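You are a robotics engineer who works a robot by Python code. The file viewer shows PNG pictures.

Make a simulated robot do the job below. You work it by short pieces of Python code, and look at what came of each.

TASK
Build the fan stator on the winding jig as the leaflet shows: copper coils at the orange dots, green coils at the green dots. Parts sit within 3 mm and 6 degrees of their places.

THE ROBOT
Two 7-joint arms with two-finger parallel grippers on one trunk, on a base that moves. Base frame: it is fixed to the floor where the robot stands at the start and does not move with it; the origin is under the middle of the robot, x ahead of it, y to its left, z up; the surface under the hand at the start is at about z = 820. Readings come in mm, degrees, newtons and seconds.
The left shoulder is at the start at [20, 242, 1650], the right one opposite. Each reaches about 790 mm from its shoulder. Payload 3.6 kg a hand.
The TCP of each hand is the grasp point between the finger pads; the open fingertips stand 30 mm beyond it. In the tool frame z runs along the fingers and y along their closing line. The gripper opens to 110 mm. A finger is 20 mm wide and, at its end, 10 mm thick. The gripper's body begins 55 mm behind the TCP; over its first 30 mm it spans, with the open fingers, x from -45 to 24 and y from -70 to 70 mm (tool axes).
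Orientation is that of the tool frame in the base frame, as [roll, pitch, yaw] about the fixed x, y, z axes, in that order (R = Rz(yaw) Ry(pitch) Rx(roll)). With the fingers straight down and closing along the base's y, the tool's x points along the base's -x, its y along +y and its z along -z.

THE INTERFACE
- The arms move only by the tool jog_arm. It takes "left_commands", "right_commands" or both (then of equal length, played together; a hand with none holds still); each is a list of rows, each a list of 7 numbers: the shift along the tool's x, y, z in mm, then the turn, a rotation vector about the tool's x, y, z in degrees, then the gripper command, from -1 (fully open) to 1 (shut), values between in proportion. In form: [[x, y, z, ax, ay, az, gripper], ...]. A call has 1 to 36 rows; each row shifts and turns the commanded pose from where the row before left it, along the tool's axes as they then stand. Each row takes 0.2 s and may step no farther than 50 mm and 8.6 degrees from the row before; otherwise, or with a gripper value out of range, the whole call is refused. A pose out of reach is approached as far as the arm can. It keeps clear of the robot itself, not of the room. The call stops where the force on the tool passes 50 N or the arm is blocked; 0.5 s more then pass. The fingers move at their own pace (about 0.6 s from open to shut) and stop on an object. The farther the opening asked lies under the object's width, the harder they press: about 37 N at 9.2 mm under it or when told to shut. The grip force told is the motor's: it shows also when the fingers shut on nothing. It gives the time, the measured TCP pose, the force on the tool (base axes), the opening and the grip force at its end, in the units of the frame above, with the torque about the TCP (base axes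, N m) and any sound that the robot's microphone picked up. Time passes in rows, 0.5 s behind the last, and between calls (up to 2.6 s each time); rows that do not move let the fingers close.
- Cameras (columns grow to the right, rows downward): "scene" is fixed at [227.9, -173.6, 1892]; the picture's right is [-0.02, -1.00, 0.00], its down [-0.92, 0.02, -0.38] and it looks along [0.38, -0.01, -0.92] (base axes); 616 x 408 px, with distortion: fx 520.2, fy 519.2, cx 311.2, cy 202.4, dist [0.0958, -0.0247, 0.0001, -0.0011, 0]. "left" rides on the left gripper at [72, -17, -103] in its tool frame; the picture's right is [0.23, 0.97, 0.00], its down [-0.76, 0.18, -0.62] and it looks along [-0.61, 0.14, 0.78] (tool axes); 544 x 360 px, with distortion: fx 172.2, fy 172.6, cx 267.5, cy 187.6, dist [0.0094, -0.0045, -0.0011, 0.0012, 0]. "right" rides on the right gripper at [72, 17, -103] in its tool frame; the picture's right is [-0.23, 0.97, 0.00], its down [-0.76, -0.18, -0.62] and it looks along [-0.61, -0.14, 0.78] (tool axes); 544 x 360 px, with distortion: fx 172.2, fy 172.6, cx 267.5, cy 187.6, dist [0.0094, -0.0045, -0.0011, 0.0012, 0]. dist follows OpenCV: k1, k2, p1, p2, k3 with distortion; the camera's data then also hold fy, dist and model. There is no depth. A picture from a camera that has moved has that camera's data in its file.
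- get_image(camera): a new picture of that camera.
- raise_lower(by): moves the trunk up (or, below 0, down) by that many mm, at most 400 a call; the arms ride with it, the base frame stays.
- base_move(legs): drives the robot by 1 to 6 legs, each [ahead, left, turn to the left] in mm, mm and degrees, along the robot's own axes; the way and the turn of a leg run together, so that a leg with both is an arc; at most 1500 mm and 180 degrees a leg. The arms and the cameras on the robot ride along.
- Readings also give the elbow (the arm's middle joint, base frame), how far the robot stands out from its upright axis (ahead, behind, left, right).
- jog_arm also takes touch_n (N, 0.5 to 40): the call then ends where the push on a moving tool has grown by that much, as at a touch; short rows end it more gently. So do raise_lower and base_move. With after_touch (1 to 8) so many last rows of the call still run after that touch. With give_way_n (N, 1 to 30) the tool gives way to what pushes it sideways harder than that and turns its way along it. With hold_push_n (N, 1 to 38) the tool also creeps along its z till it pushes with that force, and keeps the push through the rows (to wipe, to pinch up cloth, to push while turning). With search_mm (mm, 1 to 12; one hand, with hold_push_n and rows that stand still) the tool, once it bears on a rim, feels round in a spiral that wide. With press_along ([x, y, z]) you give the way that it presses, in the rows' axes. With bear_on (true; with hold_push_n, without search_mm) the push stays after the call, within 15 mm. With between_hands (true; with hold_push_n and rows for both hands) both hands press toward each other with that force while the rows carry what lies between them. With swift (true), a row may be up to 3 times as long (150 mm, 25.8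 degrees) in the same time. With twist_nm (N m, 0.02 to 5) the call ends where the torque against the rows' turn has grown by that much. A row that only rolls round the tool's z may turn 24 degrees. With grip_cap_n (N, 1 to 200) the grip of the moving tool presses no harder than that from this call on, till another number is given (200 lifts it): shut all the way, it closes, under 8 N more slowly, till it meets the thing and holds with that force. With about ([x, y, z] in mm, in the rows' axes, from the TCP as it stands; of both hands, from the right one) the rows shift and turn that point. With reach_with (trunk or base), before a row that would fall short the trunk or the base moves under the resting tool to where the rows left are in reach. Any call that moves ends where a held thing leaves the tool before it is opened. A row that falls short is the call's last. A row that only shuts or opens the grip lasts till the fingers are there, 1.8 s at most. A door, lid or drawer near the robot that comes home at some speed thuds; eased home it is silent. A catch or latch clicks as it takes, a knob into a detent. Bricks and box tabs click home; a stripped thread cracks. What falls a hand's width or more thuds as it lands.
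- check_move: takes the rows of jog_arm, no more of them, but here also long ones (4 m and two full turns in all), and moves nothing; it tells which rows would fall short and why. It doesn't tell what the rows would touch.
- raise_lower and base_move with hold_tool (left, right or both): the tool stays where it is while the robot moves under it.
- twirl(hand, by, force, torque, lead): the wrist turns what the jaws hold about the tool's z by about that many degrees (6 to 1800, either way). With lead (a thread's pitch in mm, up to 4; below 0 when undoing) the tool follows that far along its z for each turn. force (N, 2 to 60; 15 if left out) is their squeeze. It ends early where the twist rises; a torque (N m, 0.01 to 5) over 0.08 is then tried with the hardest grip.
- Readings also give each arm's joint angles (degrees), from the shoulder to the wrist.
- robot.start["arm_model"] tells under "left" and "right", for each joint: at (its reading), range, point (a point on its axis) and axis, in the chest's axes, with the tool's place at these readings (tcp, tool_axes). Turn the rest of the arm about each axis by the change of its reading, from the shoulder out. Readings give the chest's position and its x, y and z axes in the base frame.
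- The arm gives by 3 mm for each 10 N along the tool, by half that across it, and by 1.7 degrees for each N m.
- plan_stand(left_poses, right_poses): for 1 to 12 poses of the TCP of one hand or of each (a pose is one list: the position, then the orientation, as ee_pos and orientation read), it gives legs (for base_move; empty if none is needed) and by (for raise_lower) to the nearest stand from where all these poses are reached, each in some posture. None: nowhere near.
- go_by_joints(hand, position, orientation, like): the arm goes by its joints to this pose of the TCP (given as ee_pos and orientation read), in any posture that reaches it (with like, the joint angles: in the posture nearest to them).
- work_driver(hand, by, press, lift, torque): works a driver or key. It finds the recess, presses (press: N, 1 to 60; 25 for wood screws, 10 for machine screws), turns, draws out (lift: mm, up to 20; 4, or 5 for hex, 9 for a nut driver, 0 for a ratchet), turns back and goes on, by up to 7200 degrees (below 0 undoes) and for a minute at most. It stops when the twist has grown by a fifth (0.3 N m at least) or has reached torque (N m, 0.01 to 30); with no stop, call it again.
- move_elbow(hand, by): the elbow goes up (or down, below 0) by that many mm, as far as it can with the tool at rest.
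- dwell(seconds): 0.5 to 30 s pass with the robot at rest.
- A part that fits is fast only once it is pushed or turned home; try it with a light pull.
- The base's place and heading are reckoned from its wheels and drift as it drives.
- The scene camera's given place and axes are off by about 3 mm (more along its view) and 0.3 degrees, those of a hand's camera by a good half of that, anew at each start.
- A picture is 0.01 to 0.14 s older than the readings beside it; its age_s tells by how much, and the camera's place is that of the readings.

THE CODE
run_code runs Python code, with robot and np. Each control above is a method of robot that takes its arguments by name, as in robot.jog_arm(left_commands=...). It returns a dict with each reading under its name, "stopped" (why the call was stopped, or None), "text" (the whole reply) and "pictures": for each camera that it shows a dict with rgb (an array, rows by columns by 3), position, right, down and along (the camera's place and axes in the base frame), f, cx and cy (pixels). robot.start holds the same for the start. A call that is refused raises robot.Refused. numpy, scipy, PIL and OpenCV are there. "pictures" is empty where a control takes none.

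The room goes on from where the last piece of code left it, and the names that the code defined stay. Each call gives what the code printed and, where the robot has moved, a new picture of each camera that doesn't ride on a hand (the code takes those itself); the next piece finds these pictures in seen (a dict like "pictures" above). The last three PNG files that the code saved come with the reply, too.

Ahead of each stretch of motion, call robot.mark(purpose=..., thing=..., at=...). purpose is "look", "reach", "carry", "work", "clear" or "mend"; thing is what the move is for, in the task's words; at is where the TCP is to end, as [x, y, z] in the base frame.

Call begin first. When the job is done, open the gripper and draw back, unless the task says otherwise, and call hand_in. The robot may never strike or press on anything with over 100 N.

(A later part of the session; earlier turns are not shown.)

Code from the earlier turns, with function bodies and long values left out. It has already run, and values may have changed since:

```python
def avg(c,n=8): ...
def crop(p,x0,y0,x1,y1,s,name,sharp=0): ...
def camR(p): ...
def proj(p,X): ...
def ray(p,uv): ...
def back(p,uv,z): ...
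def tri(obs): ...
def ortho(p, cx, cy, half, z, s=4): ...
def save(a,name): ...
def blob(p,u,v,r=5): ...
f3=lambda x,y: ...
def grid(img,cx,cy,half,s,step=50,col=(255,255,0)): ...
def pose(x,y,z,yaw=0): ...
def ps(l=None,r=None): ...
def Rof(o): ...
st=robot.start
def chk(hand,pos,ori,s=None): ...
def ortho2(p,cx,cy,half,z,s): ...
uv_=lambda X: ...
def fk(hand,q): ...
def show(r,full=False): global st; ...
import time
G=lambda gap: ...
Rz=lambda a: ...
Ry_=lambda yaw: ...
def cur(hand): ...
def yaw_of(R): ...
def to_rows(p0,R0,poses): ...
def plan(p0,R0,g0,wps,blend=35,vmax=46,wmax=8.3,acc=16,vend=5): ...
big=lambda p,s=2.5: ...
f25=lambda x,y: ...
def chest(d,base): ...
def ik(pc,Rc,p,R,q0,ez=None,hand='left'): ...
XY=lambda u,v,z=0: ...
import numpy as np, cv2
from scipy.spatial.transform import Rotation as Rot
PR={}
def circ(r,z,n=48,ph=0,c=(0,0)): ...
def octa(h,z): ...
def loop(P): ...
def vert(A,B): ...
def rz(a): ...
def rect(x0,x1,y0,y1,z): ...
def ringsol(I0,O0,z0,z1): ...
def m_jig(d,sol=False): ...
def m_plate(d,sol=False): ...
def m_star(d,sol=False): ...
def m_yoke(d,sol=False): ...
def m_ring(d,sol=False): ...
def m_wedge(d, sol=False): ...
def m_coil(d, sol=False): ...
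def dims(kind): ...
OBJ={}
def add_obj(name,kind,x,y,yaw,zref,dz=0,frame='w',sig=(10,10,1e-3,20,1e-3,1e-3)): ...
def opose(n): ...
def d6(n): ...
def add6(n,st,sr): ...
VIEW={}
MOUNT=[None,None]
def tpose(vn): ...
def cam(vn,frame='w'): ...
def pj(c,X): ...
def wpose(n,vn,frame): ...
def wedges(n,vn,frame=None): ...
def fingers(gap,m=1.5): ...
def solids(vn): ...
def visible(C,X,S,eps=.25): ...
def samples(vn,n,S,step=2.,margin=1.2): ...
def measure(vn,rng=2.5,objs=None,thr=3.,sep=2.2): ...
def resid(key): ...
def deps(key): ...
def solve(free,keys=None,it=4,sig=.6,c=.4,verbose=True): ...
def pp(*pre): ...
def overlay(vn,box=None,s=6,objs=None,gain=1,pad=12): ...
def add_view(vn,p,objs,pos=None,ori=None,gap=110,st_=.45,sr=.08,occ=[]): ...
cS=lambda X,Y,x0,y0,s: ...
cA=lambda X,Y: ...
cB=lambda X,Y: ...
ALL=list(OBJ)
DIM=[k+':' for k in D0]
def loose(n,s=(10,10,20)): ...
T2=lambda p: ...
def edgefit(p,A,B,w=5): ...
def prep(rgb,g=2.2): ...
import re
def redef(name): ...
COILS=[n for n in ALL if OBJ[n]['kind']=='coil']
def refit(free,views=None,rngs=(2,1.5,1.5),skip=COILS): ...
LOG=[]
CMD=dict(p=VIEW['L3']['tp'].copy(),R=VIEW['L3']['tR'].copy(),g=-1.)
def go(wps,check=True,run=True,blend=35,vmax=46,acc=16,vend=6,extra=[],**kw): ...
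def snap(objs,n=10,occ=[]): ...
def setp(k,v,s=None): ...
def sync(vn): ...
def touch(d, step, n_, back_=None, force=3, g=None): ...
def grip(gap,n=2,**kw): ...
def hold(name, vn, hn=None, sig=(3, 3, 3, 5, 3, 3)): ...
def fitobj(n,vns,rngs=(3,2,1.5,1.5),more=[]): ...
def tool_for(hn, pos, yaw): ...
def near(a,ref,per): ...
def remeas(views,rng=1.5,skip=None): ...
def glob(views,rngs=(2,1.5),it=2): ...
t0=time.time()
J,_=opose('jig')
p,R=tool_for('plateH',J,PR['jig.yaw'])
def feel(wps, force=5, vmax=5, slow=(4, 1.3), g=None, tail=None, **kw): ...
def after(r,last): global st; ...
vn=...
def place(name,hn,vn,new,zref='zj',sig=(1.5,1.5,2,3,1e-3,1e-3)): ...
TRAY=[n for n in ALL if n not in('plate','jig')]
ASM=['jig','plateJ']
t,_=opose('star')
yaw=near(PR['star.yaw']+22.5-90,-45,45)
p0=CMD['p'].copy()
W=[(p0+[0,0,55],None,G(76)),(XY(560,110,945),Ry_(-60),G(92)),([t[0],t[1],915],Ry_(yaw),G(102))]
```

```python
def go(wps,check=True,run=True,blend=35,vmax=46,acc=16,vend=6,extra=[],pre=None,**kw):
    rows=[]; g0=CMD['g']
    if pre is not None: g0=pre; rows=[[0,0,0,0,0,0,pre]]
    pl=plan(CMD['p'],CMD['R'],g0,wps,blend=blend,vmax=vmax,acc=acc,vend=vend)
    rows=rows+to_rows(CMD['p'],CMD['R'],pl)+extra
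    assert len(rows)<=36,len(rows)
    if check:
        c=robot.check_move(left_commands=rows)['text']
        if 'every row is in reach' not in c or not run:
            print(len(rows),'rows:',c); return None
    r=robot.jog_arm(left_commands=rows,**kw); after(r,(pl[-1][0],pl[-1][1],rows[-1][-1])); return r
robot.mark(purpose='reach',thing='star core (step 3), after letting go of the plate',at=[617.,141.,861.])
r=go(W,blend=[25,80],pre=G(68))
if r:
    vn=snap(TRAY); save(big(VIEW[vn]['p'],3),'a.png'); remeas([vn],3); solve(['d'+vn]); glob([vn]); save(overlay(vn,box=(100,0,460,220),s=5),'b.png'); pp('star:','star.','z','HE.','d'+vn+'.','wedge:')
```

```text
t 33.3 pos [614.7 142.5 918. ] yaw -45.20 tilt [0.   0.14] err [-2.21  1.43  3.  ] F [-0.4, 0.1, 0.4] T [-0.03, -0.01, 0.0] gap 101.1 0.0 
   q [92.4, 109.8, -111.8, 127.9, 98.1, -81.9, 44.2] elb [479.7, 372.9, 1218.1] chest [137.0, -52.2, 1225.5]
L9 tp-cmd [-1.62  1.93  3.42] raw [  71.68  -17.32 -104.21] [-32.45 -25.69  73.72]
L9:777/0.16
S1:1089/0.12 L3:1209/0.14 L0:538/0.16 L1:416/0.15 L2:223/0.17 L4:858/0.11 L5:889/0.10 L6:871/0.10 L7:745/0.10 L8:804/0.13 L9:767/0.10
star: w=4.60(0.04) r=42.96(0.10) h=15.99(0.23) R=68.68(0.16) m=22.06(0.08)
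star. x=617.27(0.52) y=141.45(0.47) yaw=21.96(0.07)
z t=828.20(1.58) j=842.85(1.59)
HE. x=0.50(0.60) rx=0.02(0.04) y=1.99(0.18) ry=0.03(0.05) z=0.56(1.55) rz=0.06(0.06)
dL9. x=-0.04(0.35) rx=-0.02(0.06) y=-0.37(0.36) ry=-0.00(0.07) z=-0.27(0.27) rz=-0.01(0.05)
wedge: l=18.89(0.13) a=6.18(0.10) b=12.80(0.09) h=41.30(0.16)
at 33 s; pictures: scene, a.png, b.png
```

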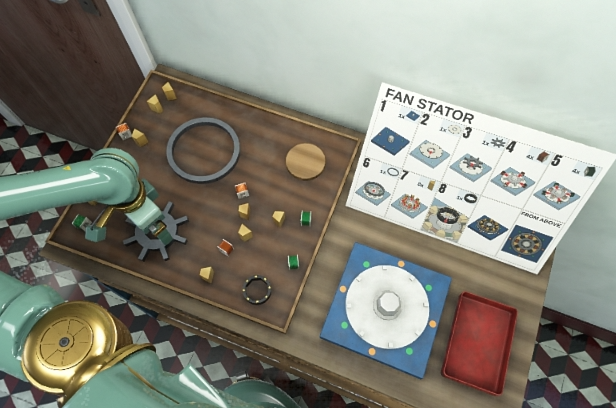

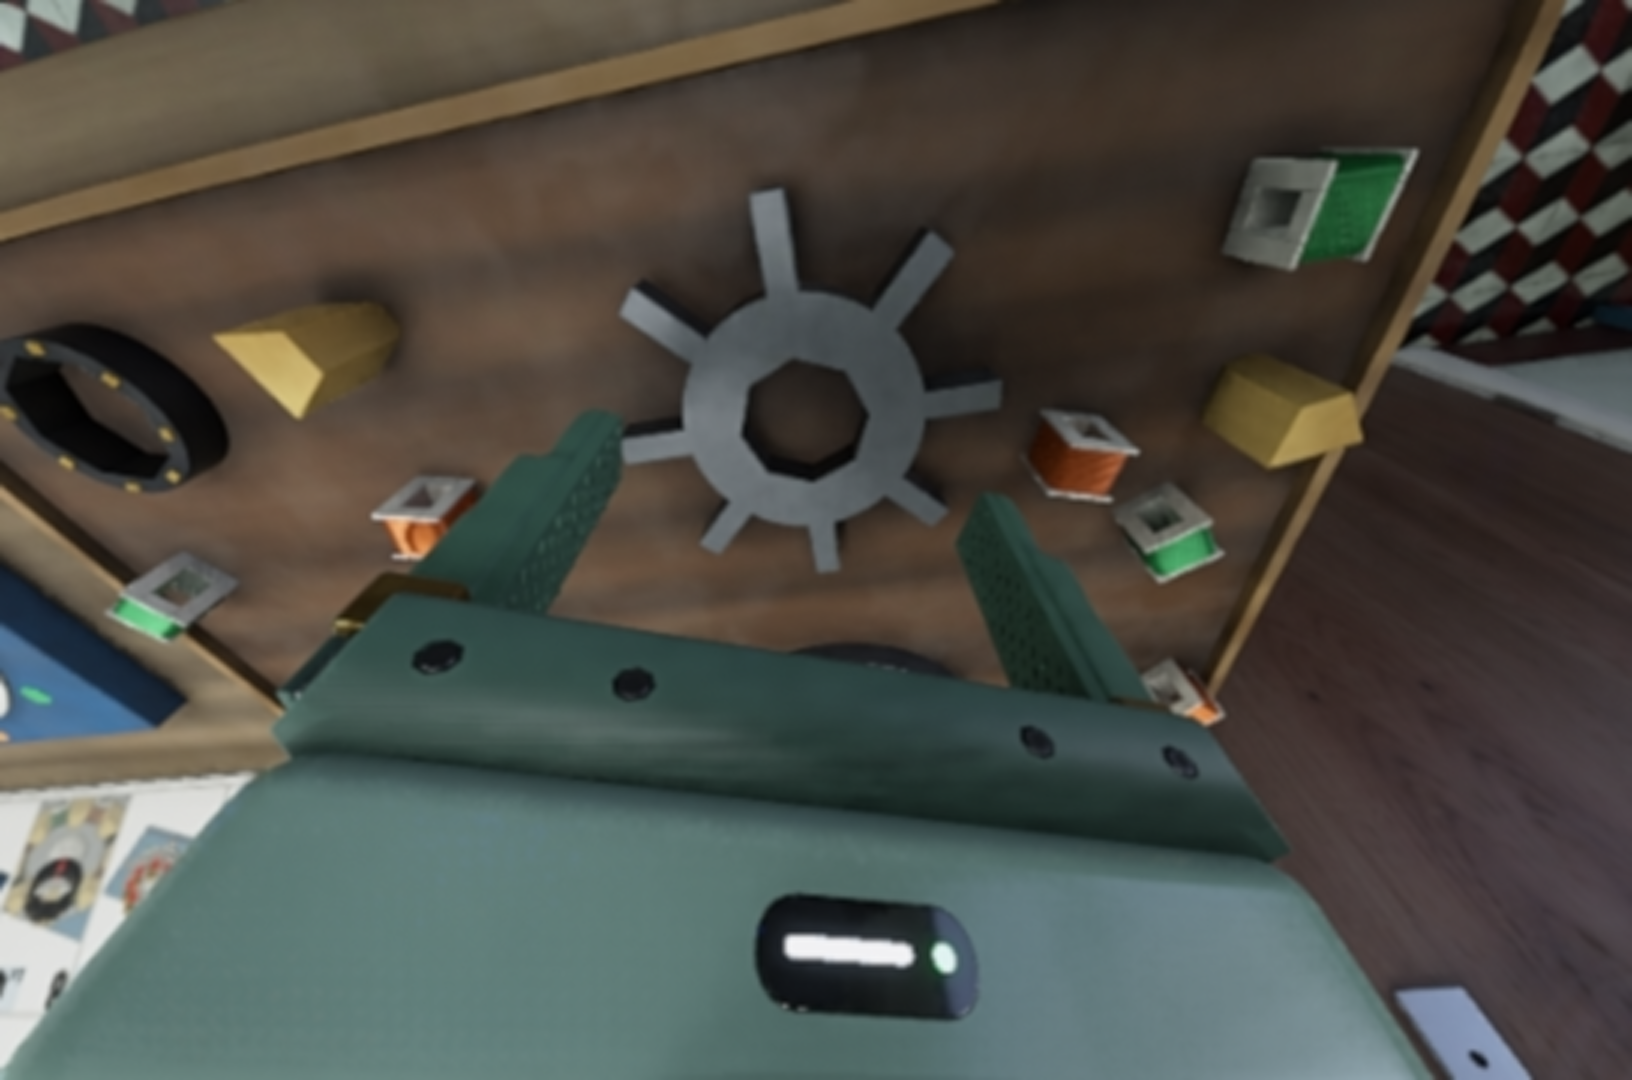

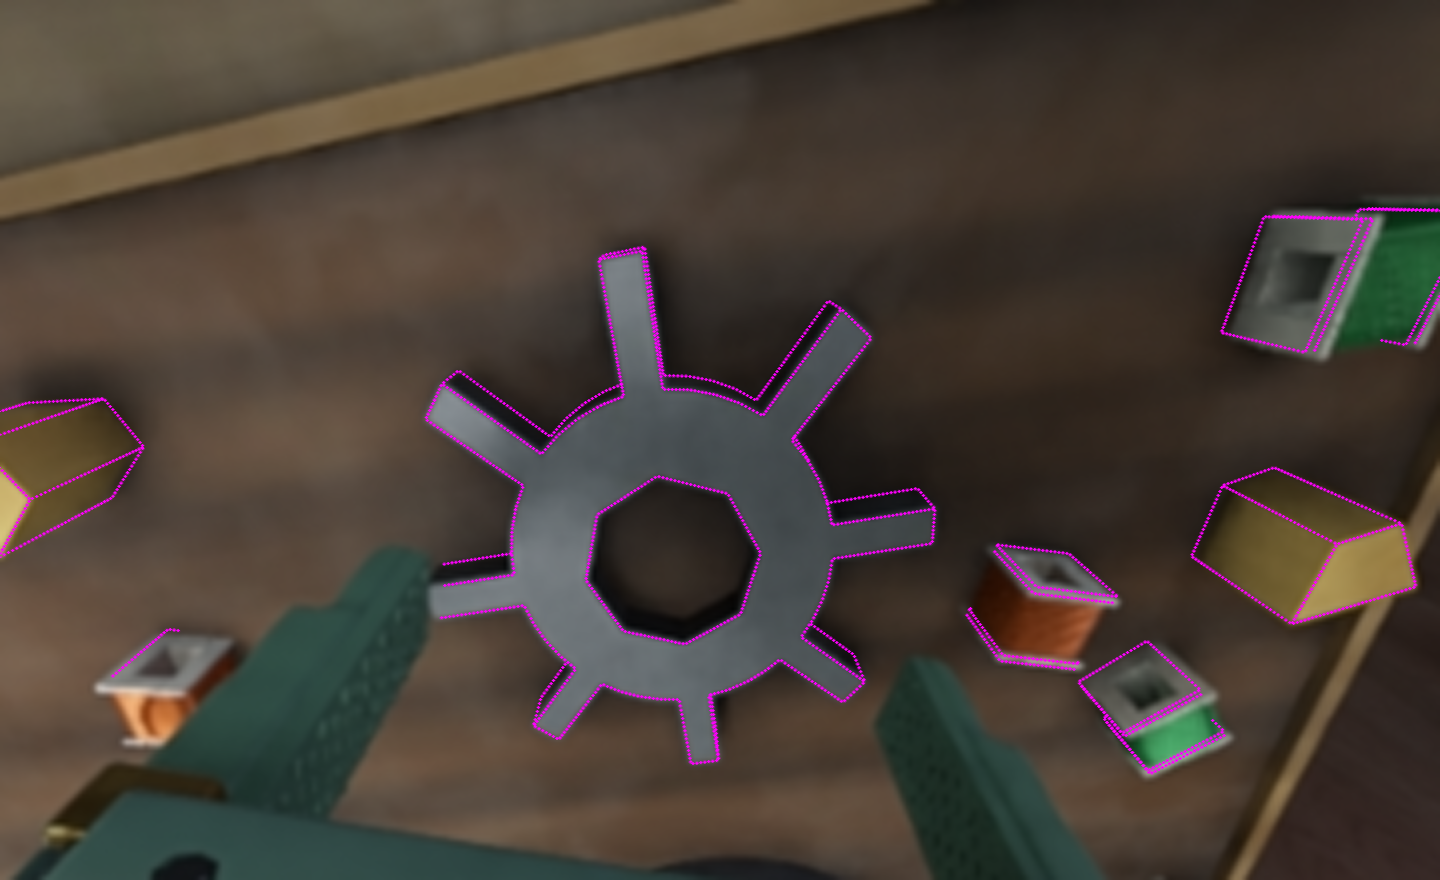

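```python
p=avg('left',16); print(p['position'],VIEW['L9']['p']['position'],np.abs(p['rgb']-VIEW['L9']['p']['rgb']).mean())
def crops(items,name):
    ims=[]
    for p,(x0,y0,x1,y1),s,gain in items:
        a=cv2.resize(p['rgb'][y0:y1,x0:x1].astype(np.float32),None,fx=s,fy=s,interpolation=cv2.INTER_CUBIC); ims.append(255*(np.clip(a,0,255)/255)**(1/gain))
    H=max(a.shape[0] for a in ims); save(np.hstack([np.pad(a,((0,H-a.shape[0]),(0,6),(0,0))) for a in ims]),name)
crops([(p,(400,42,480,98),18,1.4)],'a.png'); crops([(p,(335,128,415,200),18,1.4)],'b.png'); crops([(p,(65,90,165,195),13,1.4)],'c.png')
```

```text
[ 551.9  180.9 1022.3] [ 551.9  180.9 1022.3] 2.4667866
at 33 s; pictures: a.png, b.png, c.png
```

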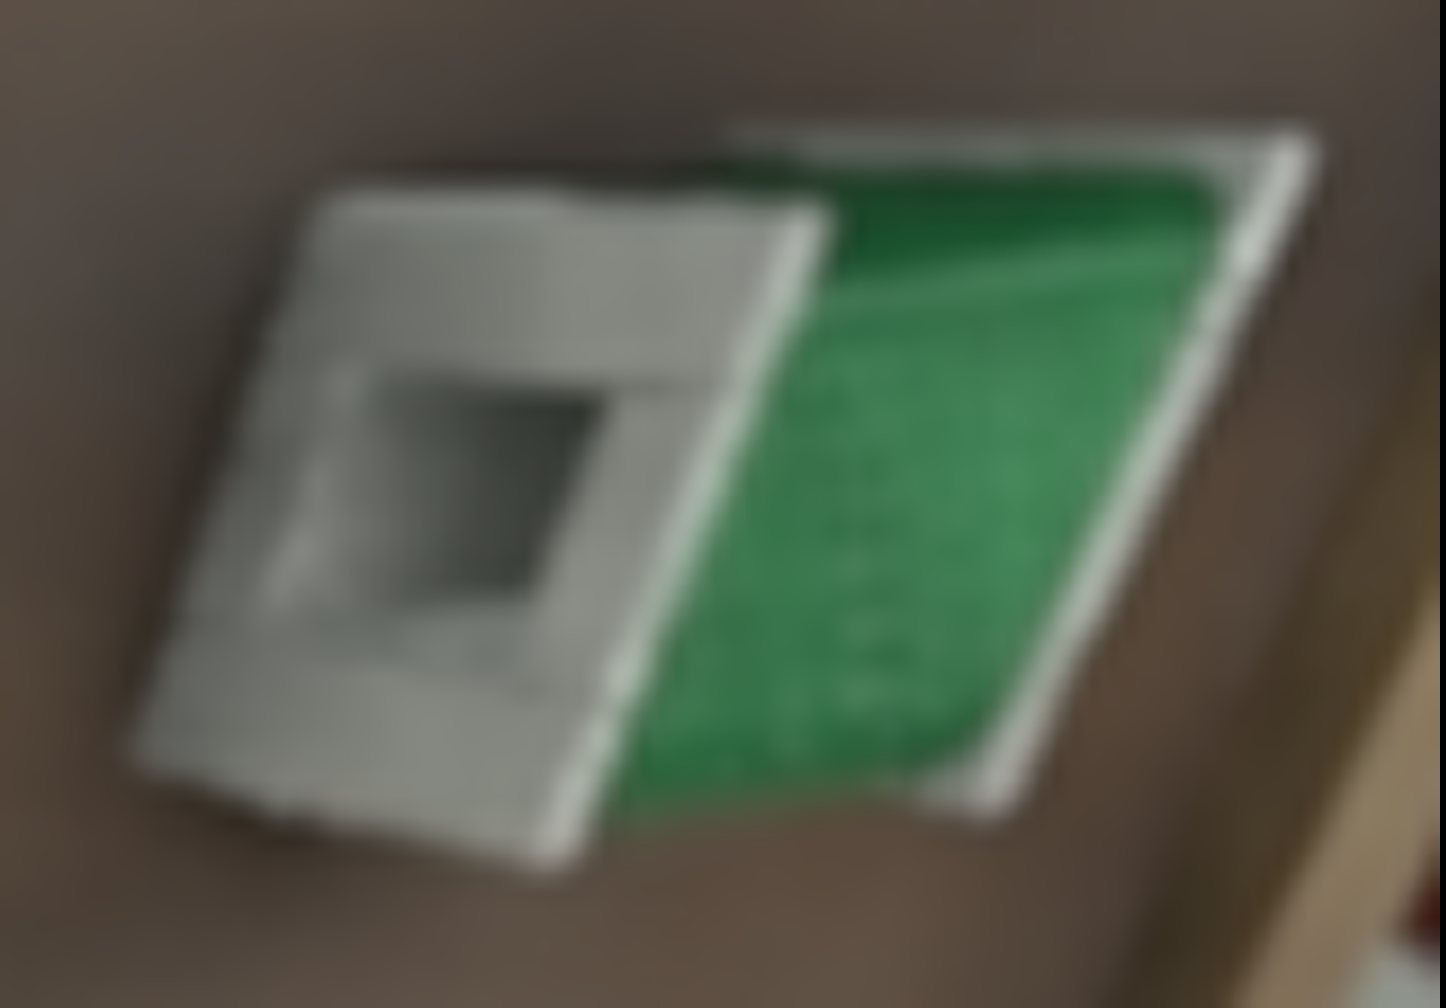

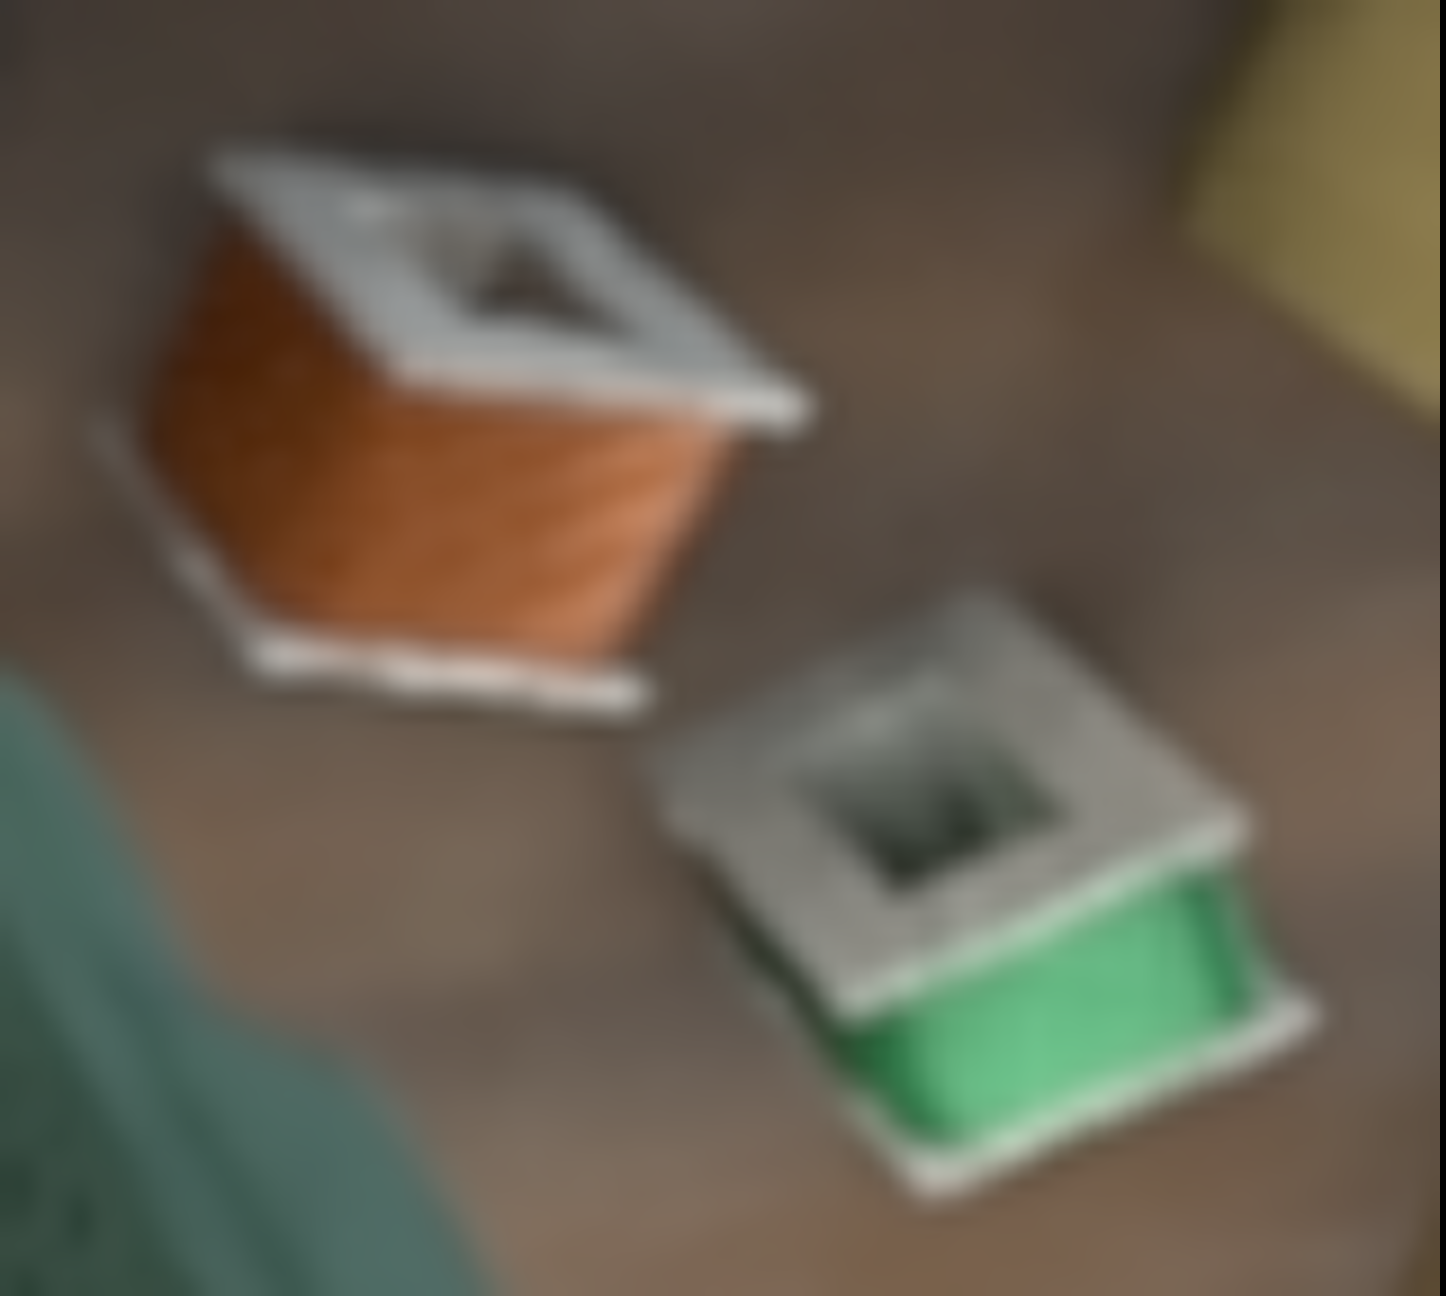

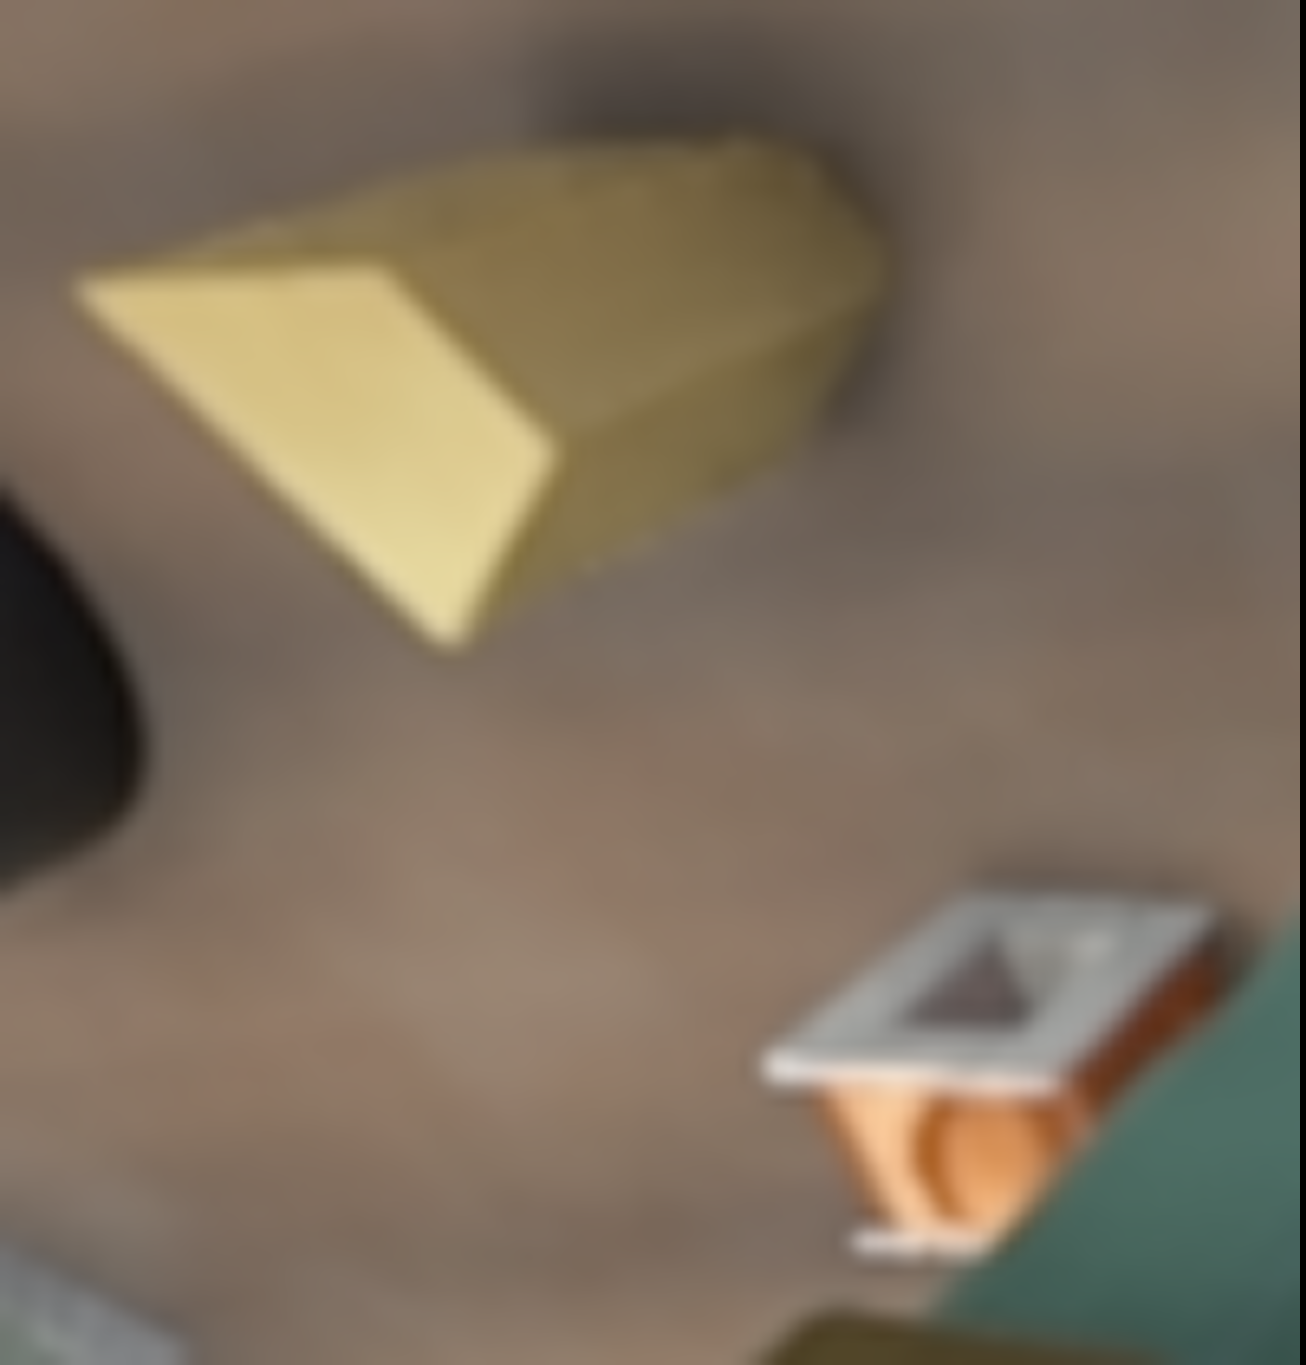

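```python
t,_=opose('star'); print(CMD['p'])
r=go([([t[0],t[1],862],Ry_(near(PR['star.yaw']+22.5-90,-45,45)),G(100))],vend=4)
vn=snap(TRAY); remeas([vn],3); solve(['d'+vn]); remeas([vn],1.5); solve(['d'+vn]); print(tpose(vn)[0]-CMD['p'],wpose('star',vn,'t')[0]); save(overlay(vn,box=(100,0,460,220),s=5),'b.png')
```

```text
[616.91 141.07 915.  ]
t 34.6 pos [614.7 143.7 864.3] yaw -45.30 tilt [-0.14  0.28] err [-2.57  2.25  2.3 ] F [0.0, -0.2, 0.7] T [0.01, 0.01, 0.05] gap 100.1 0.1 
   q [92.8, 104.1, -123.1, 122.5, 88.3, -69.9, 43.2] elb [503.2, 358.3, 1212.1] chest [135.9, -51.4, 1226.3]
L10 tp-cmd [-2.01  2.53  1.96] raw [  71.44  -17.73 -102.66] [-32.54 -25.65  73.8 ]
L10:677/0.15
L10:672/0.14
[-2.38  1.4   2.8 ] [  2.92   0.63 -36.59]
at 35 s; pictures: scene, b.png
```

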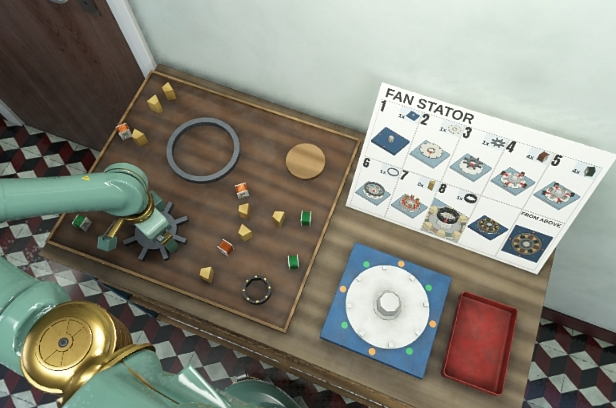

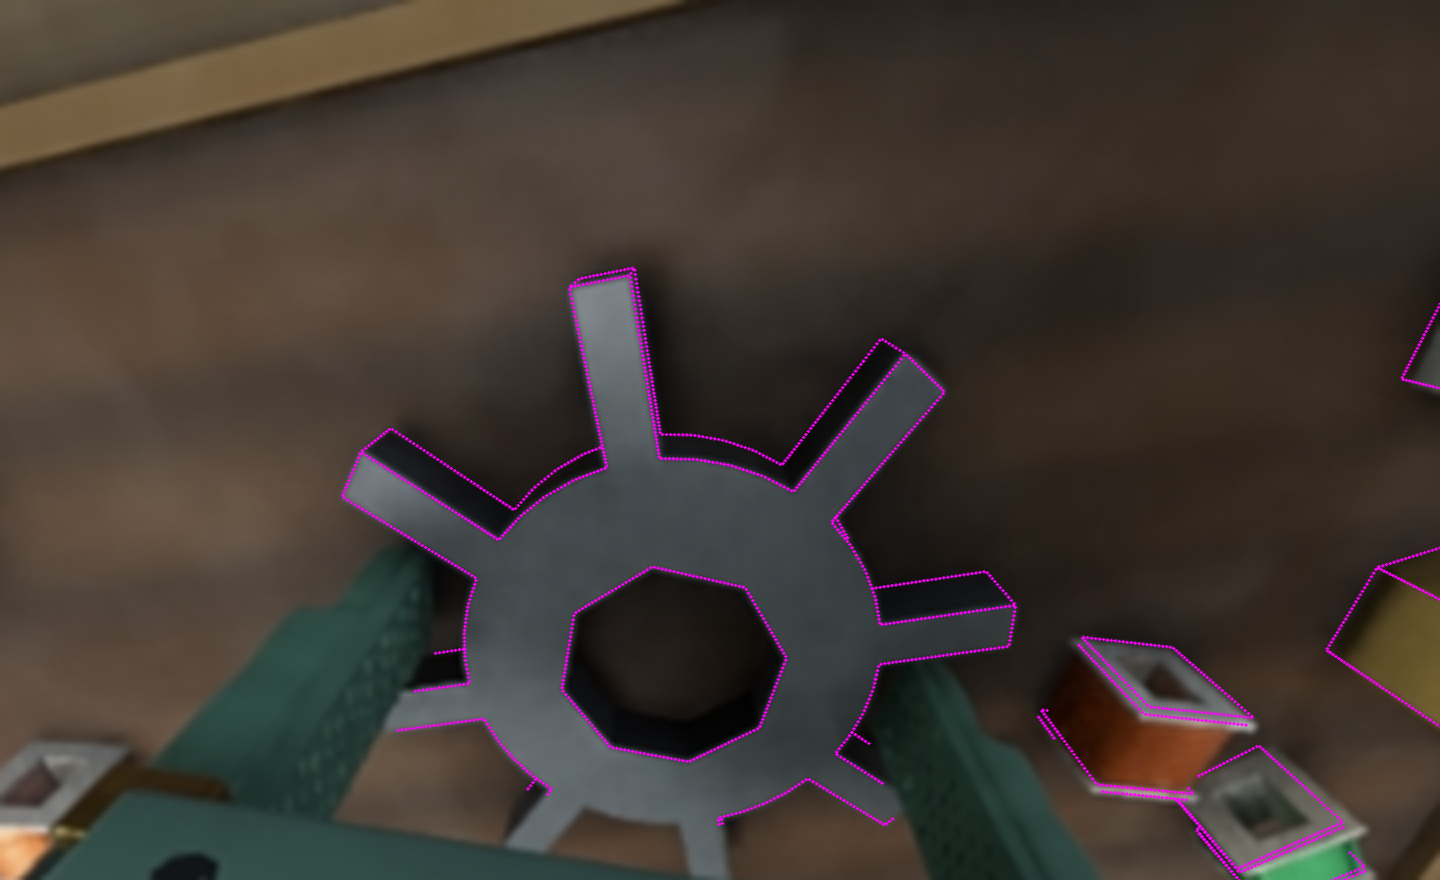

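```python
def shut(p,R,gap_mid,gap,n=2):
    pl=[(np.array(p,float),R,G(gap_mid))]+[(np.array(p,float),R,G(gap))]*n
    r=robot.jog_arm(left_commands=to_rows(CMD['p'],CMD['R'],pl)); after(r,pl[-1]); return r
sync('L10'); r=shut([t[0],t[1],862],CMD['R'],97,74,n=1)
vn=snap([n for n in TRAY if n!='star']); hold('star',vn); VIEW[vn]['objs'].append('starH'); fitobj('starH',[vn]); remeas([vn]); solve(['d'+vn]); sync(vn); print(CMD['p'])
TRAY.remove('star')
J,_=opose('jig'); zs=PR['plate:h']
yj=near(PR['jig.yaw'],PR['starH.yaw']-70,45)
p,R=tool_for('starH',J+[0,0,PR['jig:h2']+10],yj); print(p,yaw_of(R))
W=[(CMD['p']+[0,0,55],None,None),(XY(560,120,940),Ry_(-58),None),(XY(535,-100,938),R,None),(p,R,None)]
go(W,blend=[30,80,30],run=False)
```

```text
t 35.2 pos [616.7 141.1 864.2] yaw -45.30 tilt [-0.07  0.35] err [-0.57 -0.35  2.2 ] F [-2.9, 3.8, 5.9] T [0.0, 0.01, 0.0] gap 85.6 37.0 
   q [92.7, 103.4, -123.2, 121.9, 88.3, -69.5, 43.2] elb [505.7, 355.2, 1213.3] chest [136.4, -50.7, 1226.5]
L11 tp-cmd [-0.67  0.74  1.79] raw [  73.56  -17.42 -102.48] [-32.48 -25.78  73.77]
starH [('L11', 364, 0.1)] starH. x=1.28(0.10) y=-0.06(0.07) z=-35.30(0.14) yaw=67.15(0.07) rx=-0.78(0.18) ry=-0.10(0.17)
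L11:278/0.16
[616.62 141.94 863.56]
[ 437.38 -333.27  930.17] -90.67249797038926
15 rows: every row is in reach
at 35 s; pictures: scene
```

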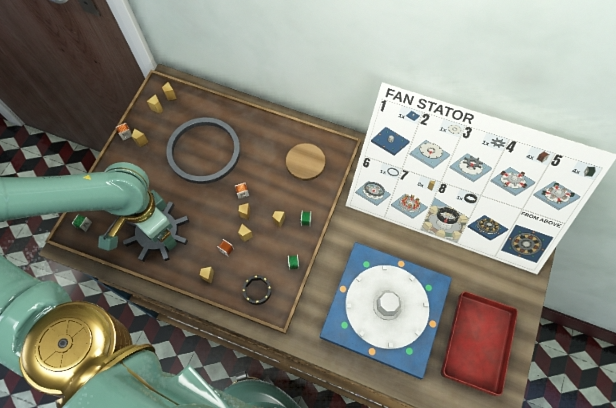

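```python
robot.mark(purpose='carry',thing='star core onto the mandrel',at=[437.,-333.,888.])
r=go(W,blend=[30,80,30])
vn=snap(ASM+['starH']); fitobj('starH',[vn]); remeas([vn],3); solve(['d'+vn]); remeas([vn]); solve(['d'+vn,'plateJ.']); print(tpose(vn)[0]-CMD['p']); save(overlay(vn,box=(60,0,480,260),s=4),'a.png')
tt,RR=wpose('starH',vn,'w'); print(tt-opose('jig')[0],Rot.from_matrix(RR).as_euler('xyz',degrees=True))
```

```text
t 38.7 pos [ 437.7 -332.7  930.2] yaw -90.90 tilt [-0.  -0.2] err [0.32 0.57 0.03] F [0.0, -0.2, -7.5] T [-0.01, 0.04, -0.02] gap 85.6 36.5 
   q [91.8, 12.9, -103.1, 90.8, 111.7, -90.4, 60.1] elb [571.0, -85.5, 1192.7] chest [137.3, -53.7, 1226.4]
L12 tp-cmd [ 0.6  -0.55  0.42] raw [  69.56  -18.2  -104.14] [-32.4  -25.72  73.79]
starH [('L12', 401, 0.14)] starH. x=0.99(0.08) y=-0.05(0.07) z=-35.07(0.14) yaw=67.32(0.07) rx=-0.15(0.19) ry=-0.20(0.17)
L12:475/0.17
L12:475/0.13
[ 0.83 -0.45 -0.97]
[ 0.85 -0.25 51.28] [ -0.27  -0.29 -23.61]
at 39 s; pictures: scene, a.png
```

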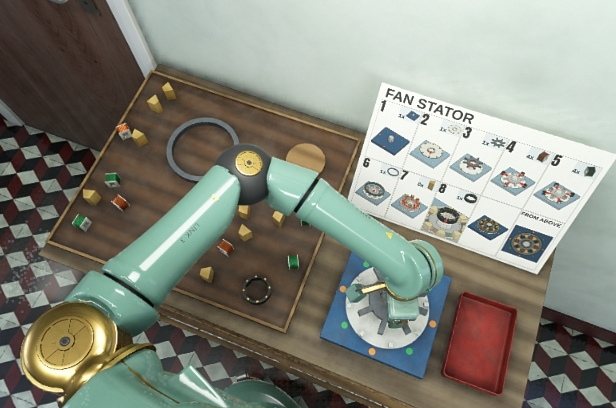

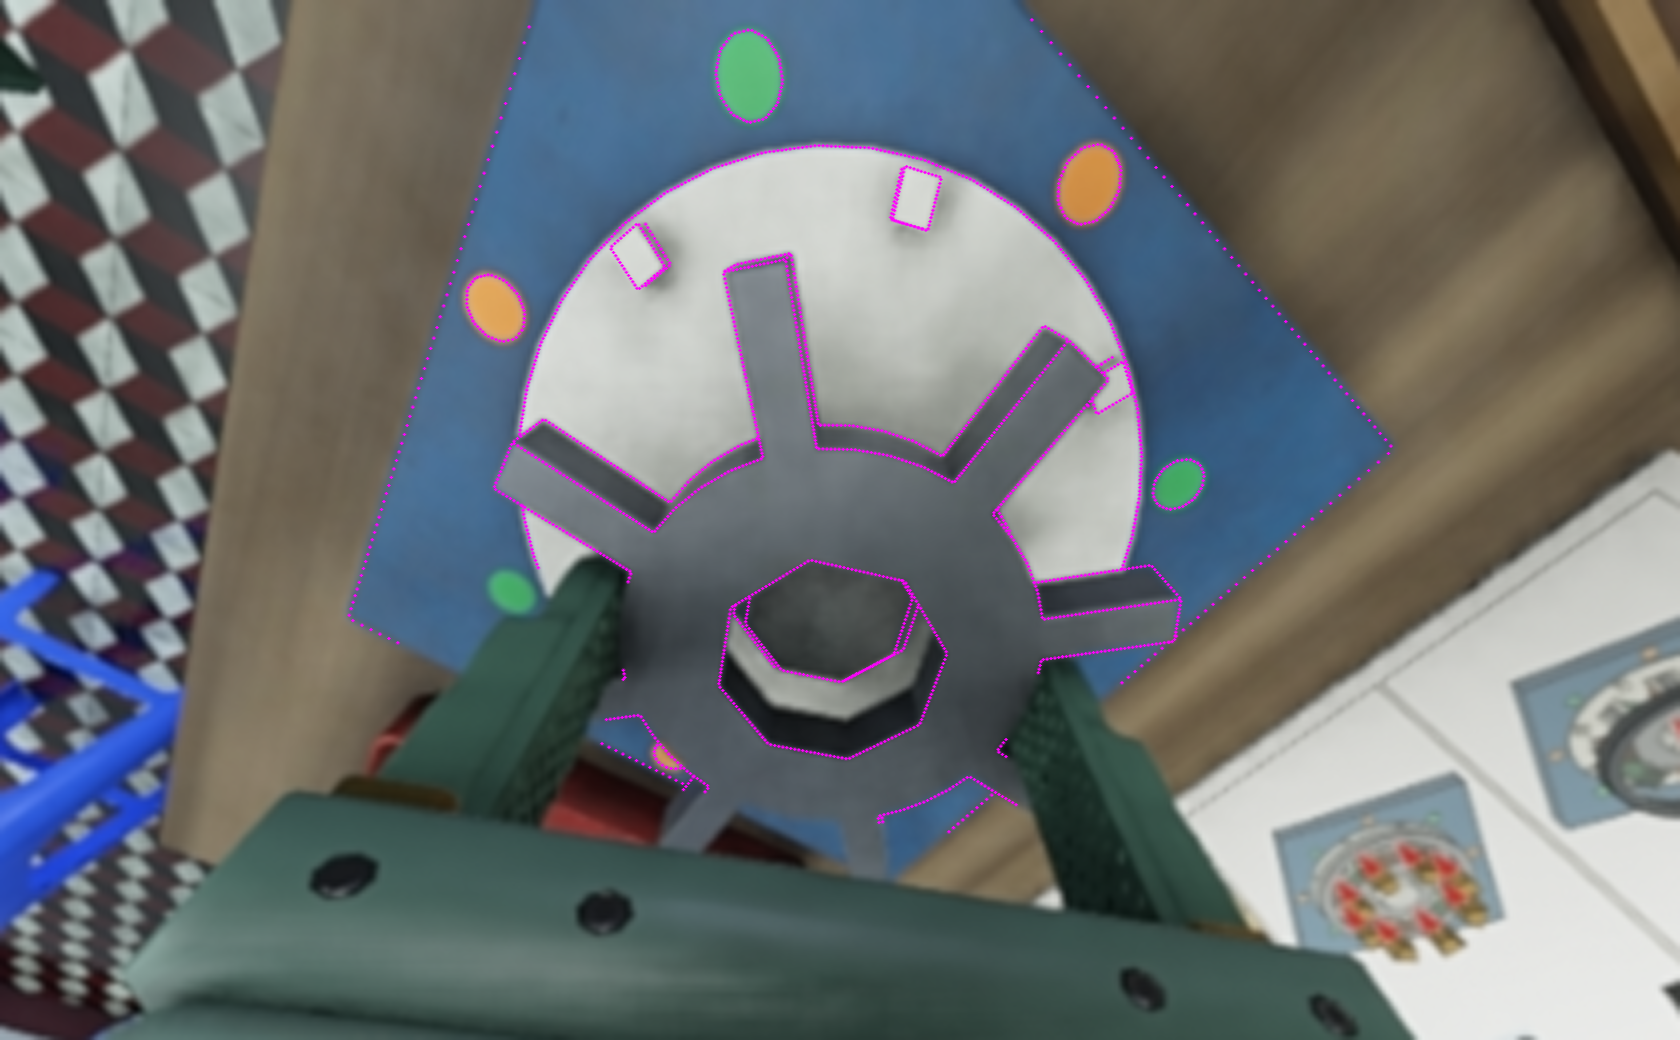

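```python
sync('L12'); J,_=opose('jig'); p,R=tool_for('starH',J+[0,0,PR['plate:h']],PR['jig.yaw']); print(p,yaw_of(R))
r=feel([([p[0],p[1],923],R),(p-[0,0,5],R)],force=8,slow=(7,1.5))
vn=snap(ASM+['starH']); fitobj('starH',[vn]); remeas([vn],3); solve(['d'+vn]); remeas([vn]); solve(['d'+vn]); print(tpose(vn)[0]); save(overlay(vn,box=(60,0,480,260),s=4),'a.png')
tt,RR=wpose('starH',vn,'w'); print(tt-opose('jig')[0],Rot.from_matrix(RR).as_euler('xyz',degrees=True))
```

```text
[ 437.37 -333.56  887.92] -90.84227063581609
t 41.8 pos [ 436.2 -331.9  889.4] yaw -90.90 tilt [0.1 0.2] err [-1.17  1.66  6.48] F [-2.1, 1.3, -7.3] T [0.06, 0.04, 0.0] gap 85.6 37.3 
   q [87.1, 11.7, -104.4, 87.4, 106.8, -87.6, 58.2] elb [564.4, -88.2, 1166.2] chest [137.0, -53.6, 1226.3] stopped in row 13 (left hand): the force on the tool changed by as much as was asked; the commanded pose now l
L13 tp-cmd [ 0.68 -0.93  0.71] raw [  70.1   -17.41 -104.69] [-32.52 -25.84  73.72]
starH [('L13', 336, 0.15)] starH. x=0.82(0.08) y=-0.19(0.08) z=-34.86(0.15) yaw=67.27(0.07) rx=0.06(0.19) ry=-0.04(0.15)
L13:649/0.15
L13:675/0.14
[ 437.36 -333.54  889.01]
[-0.09  0.26 11.31] [  0.21  -0.08 -23.66]
at 42 s; pictures: scene, a.png
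```

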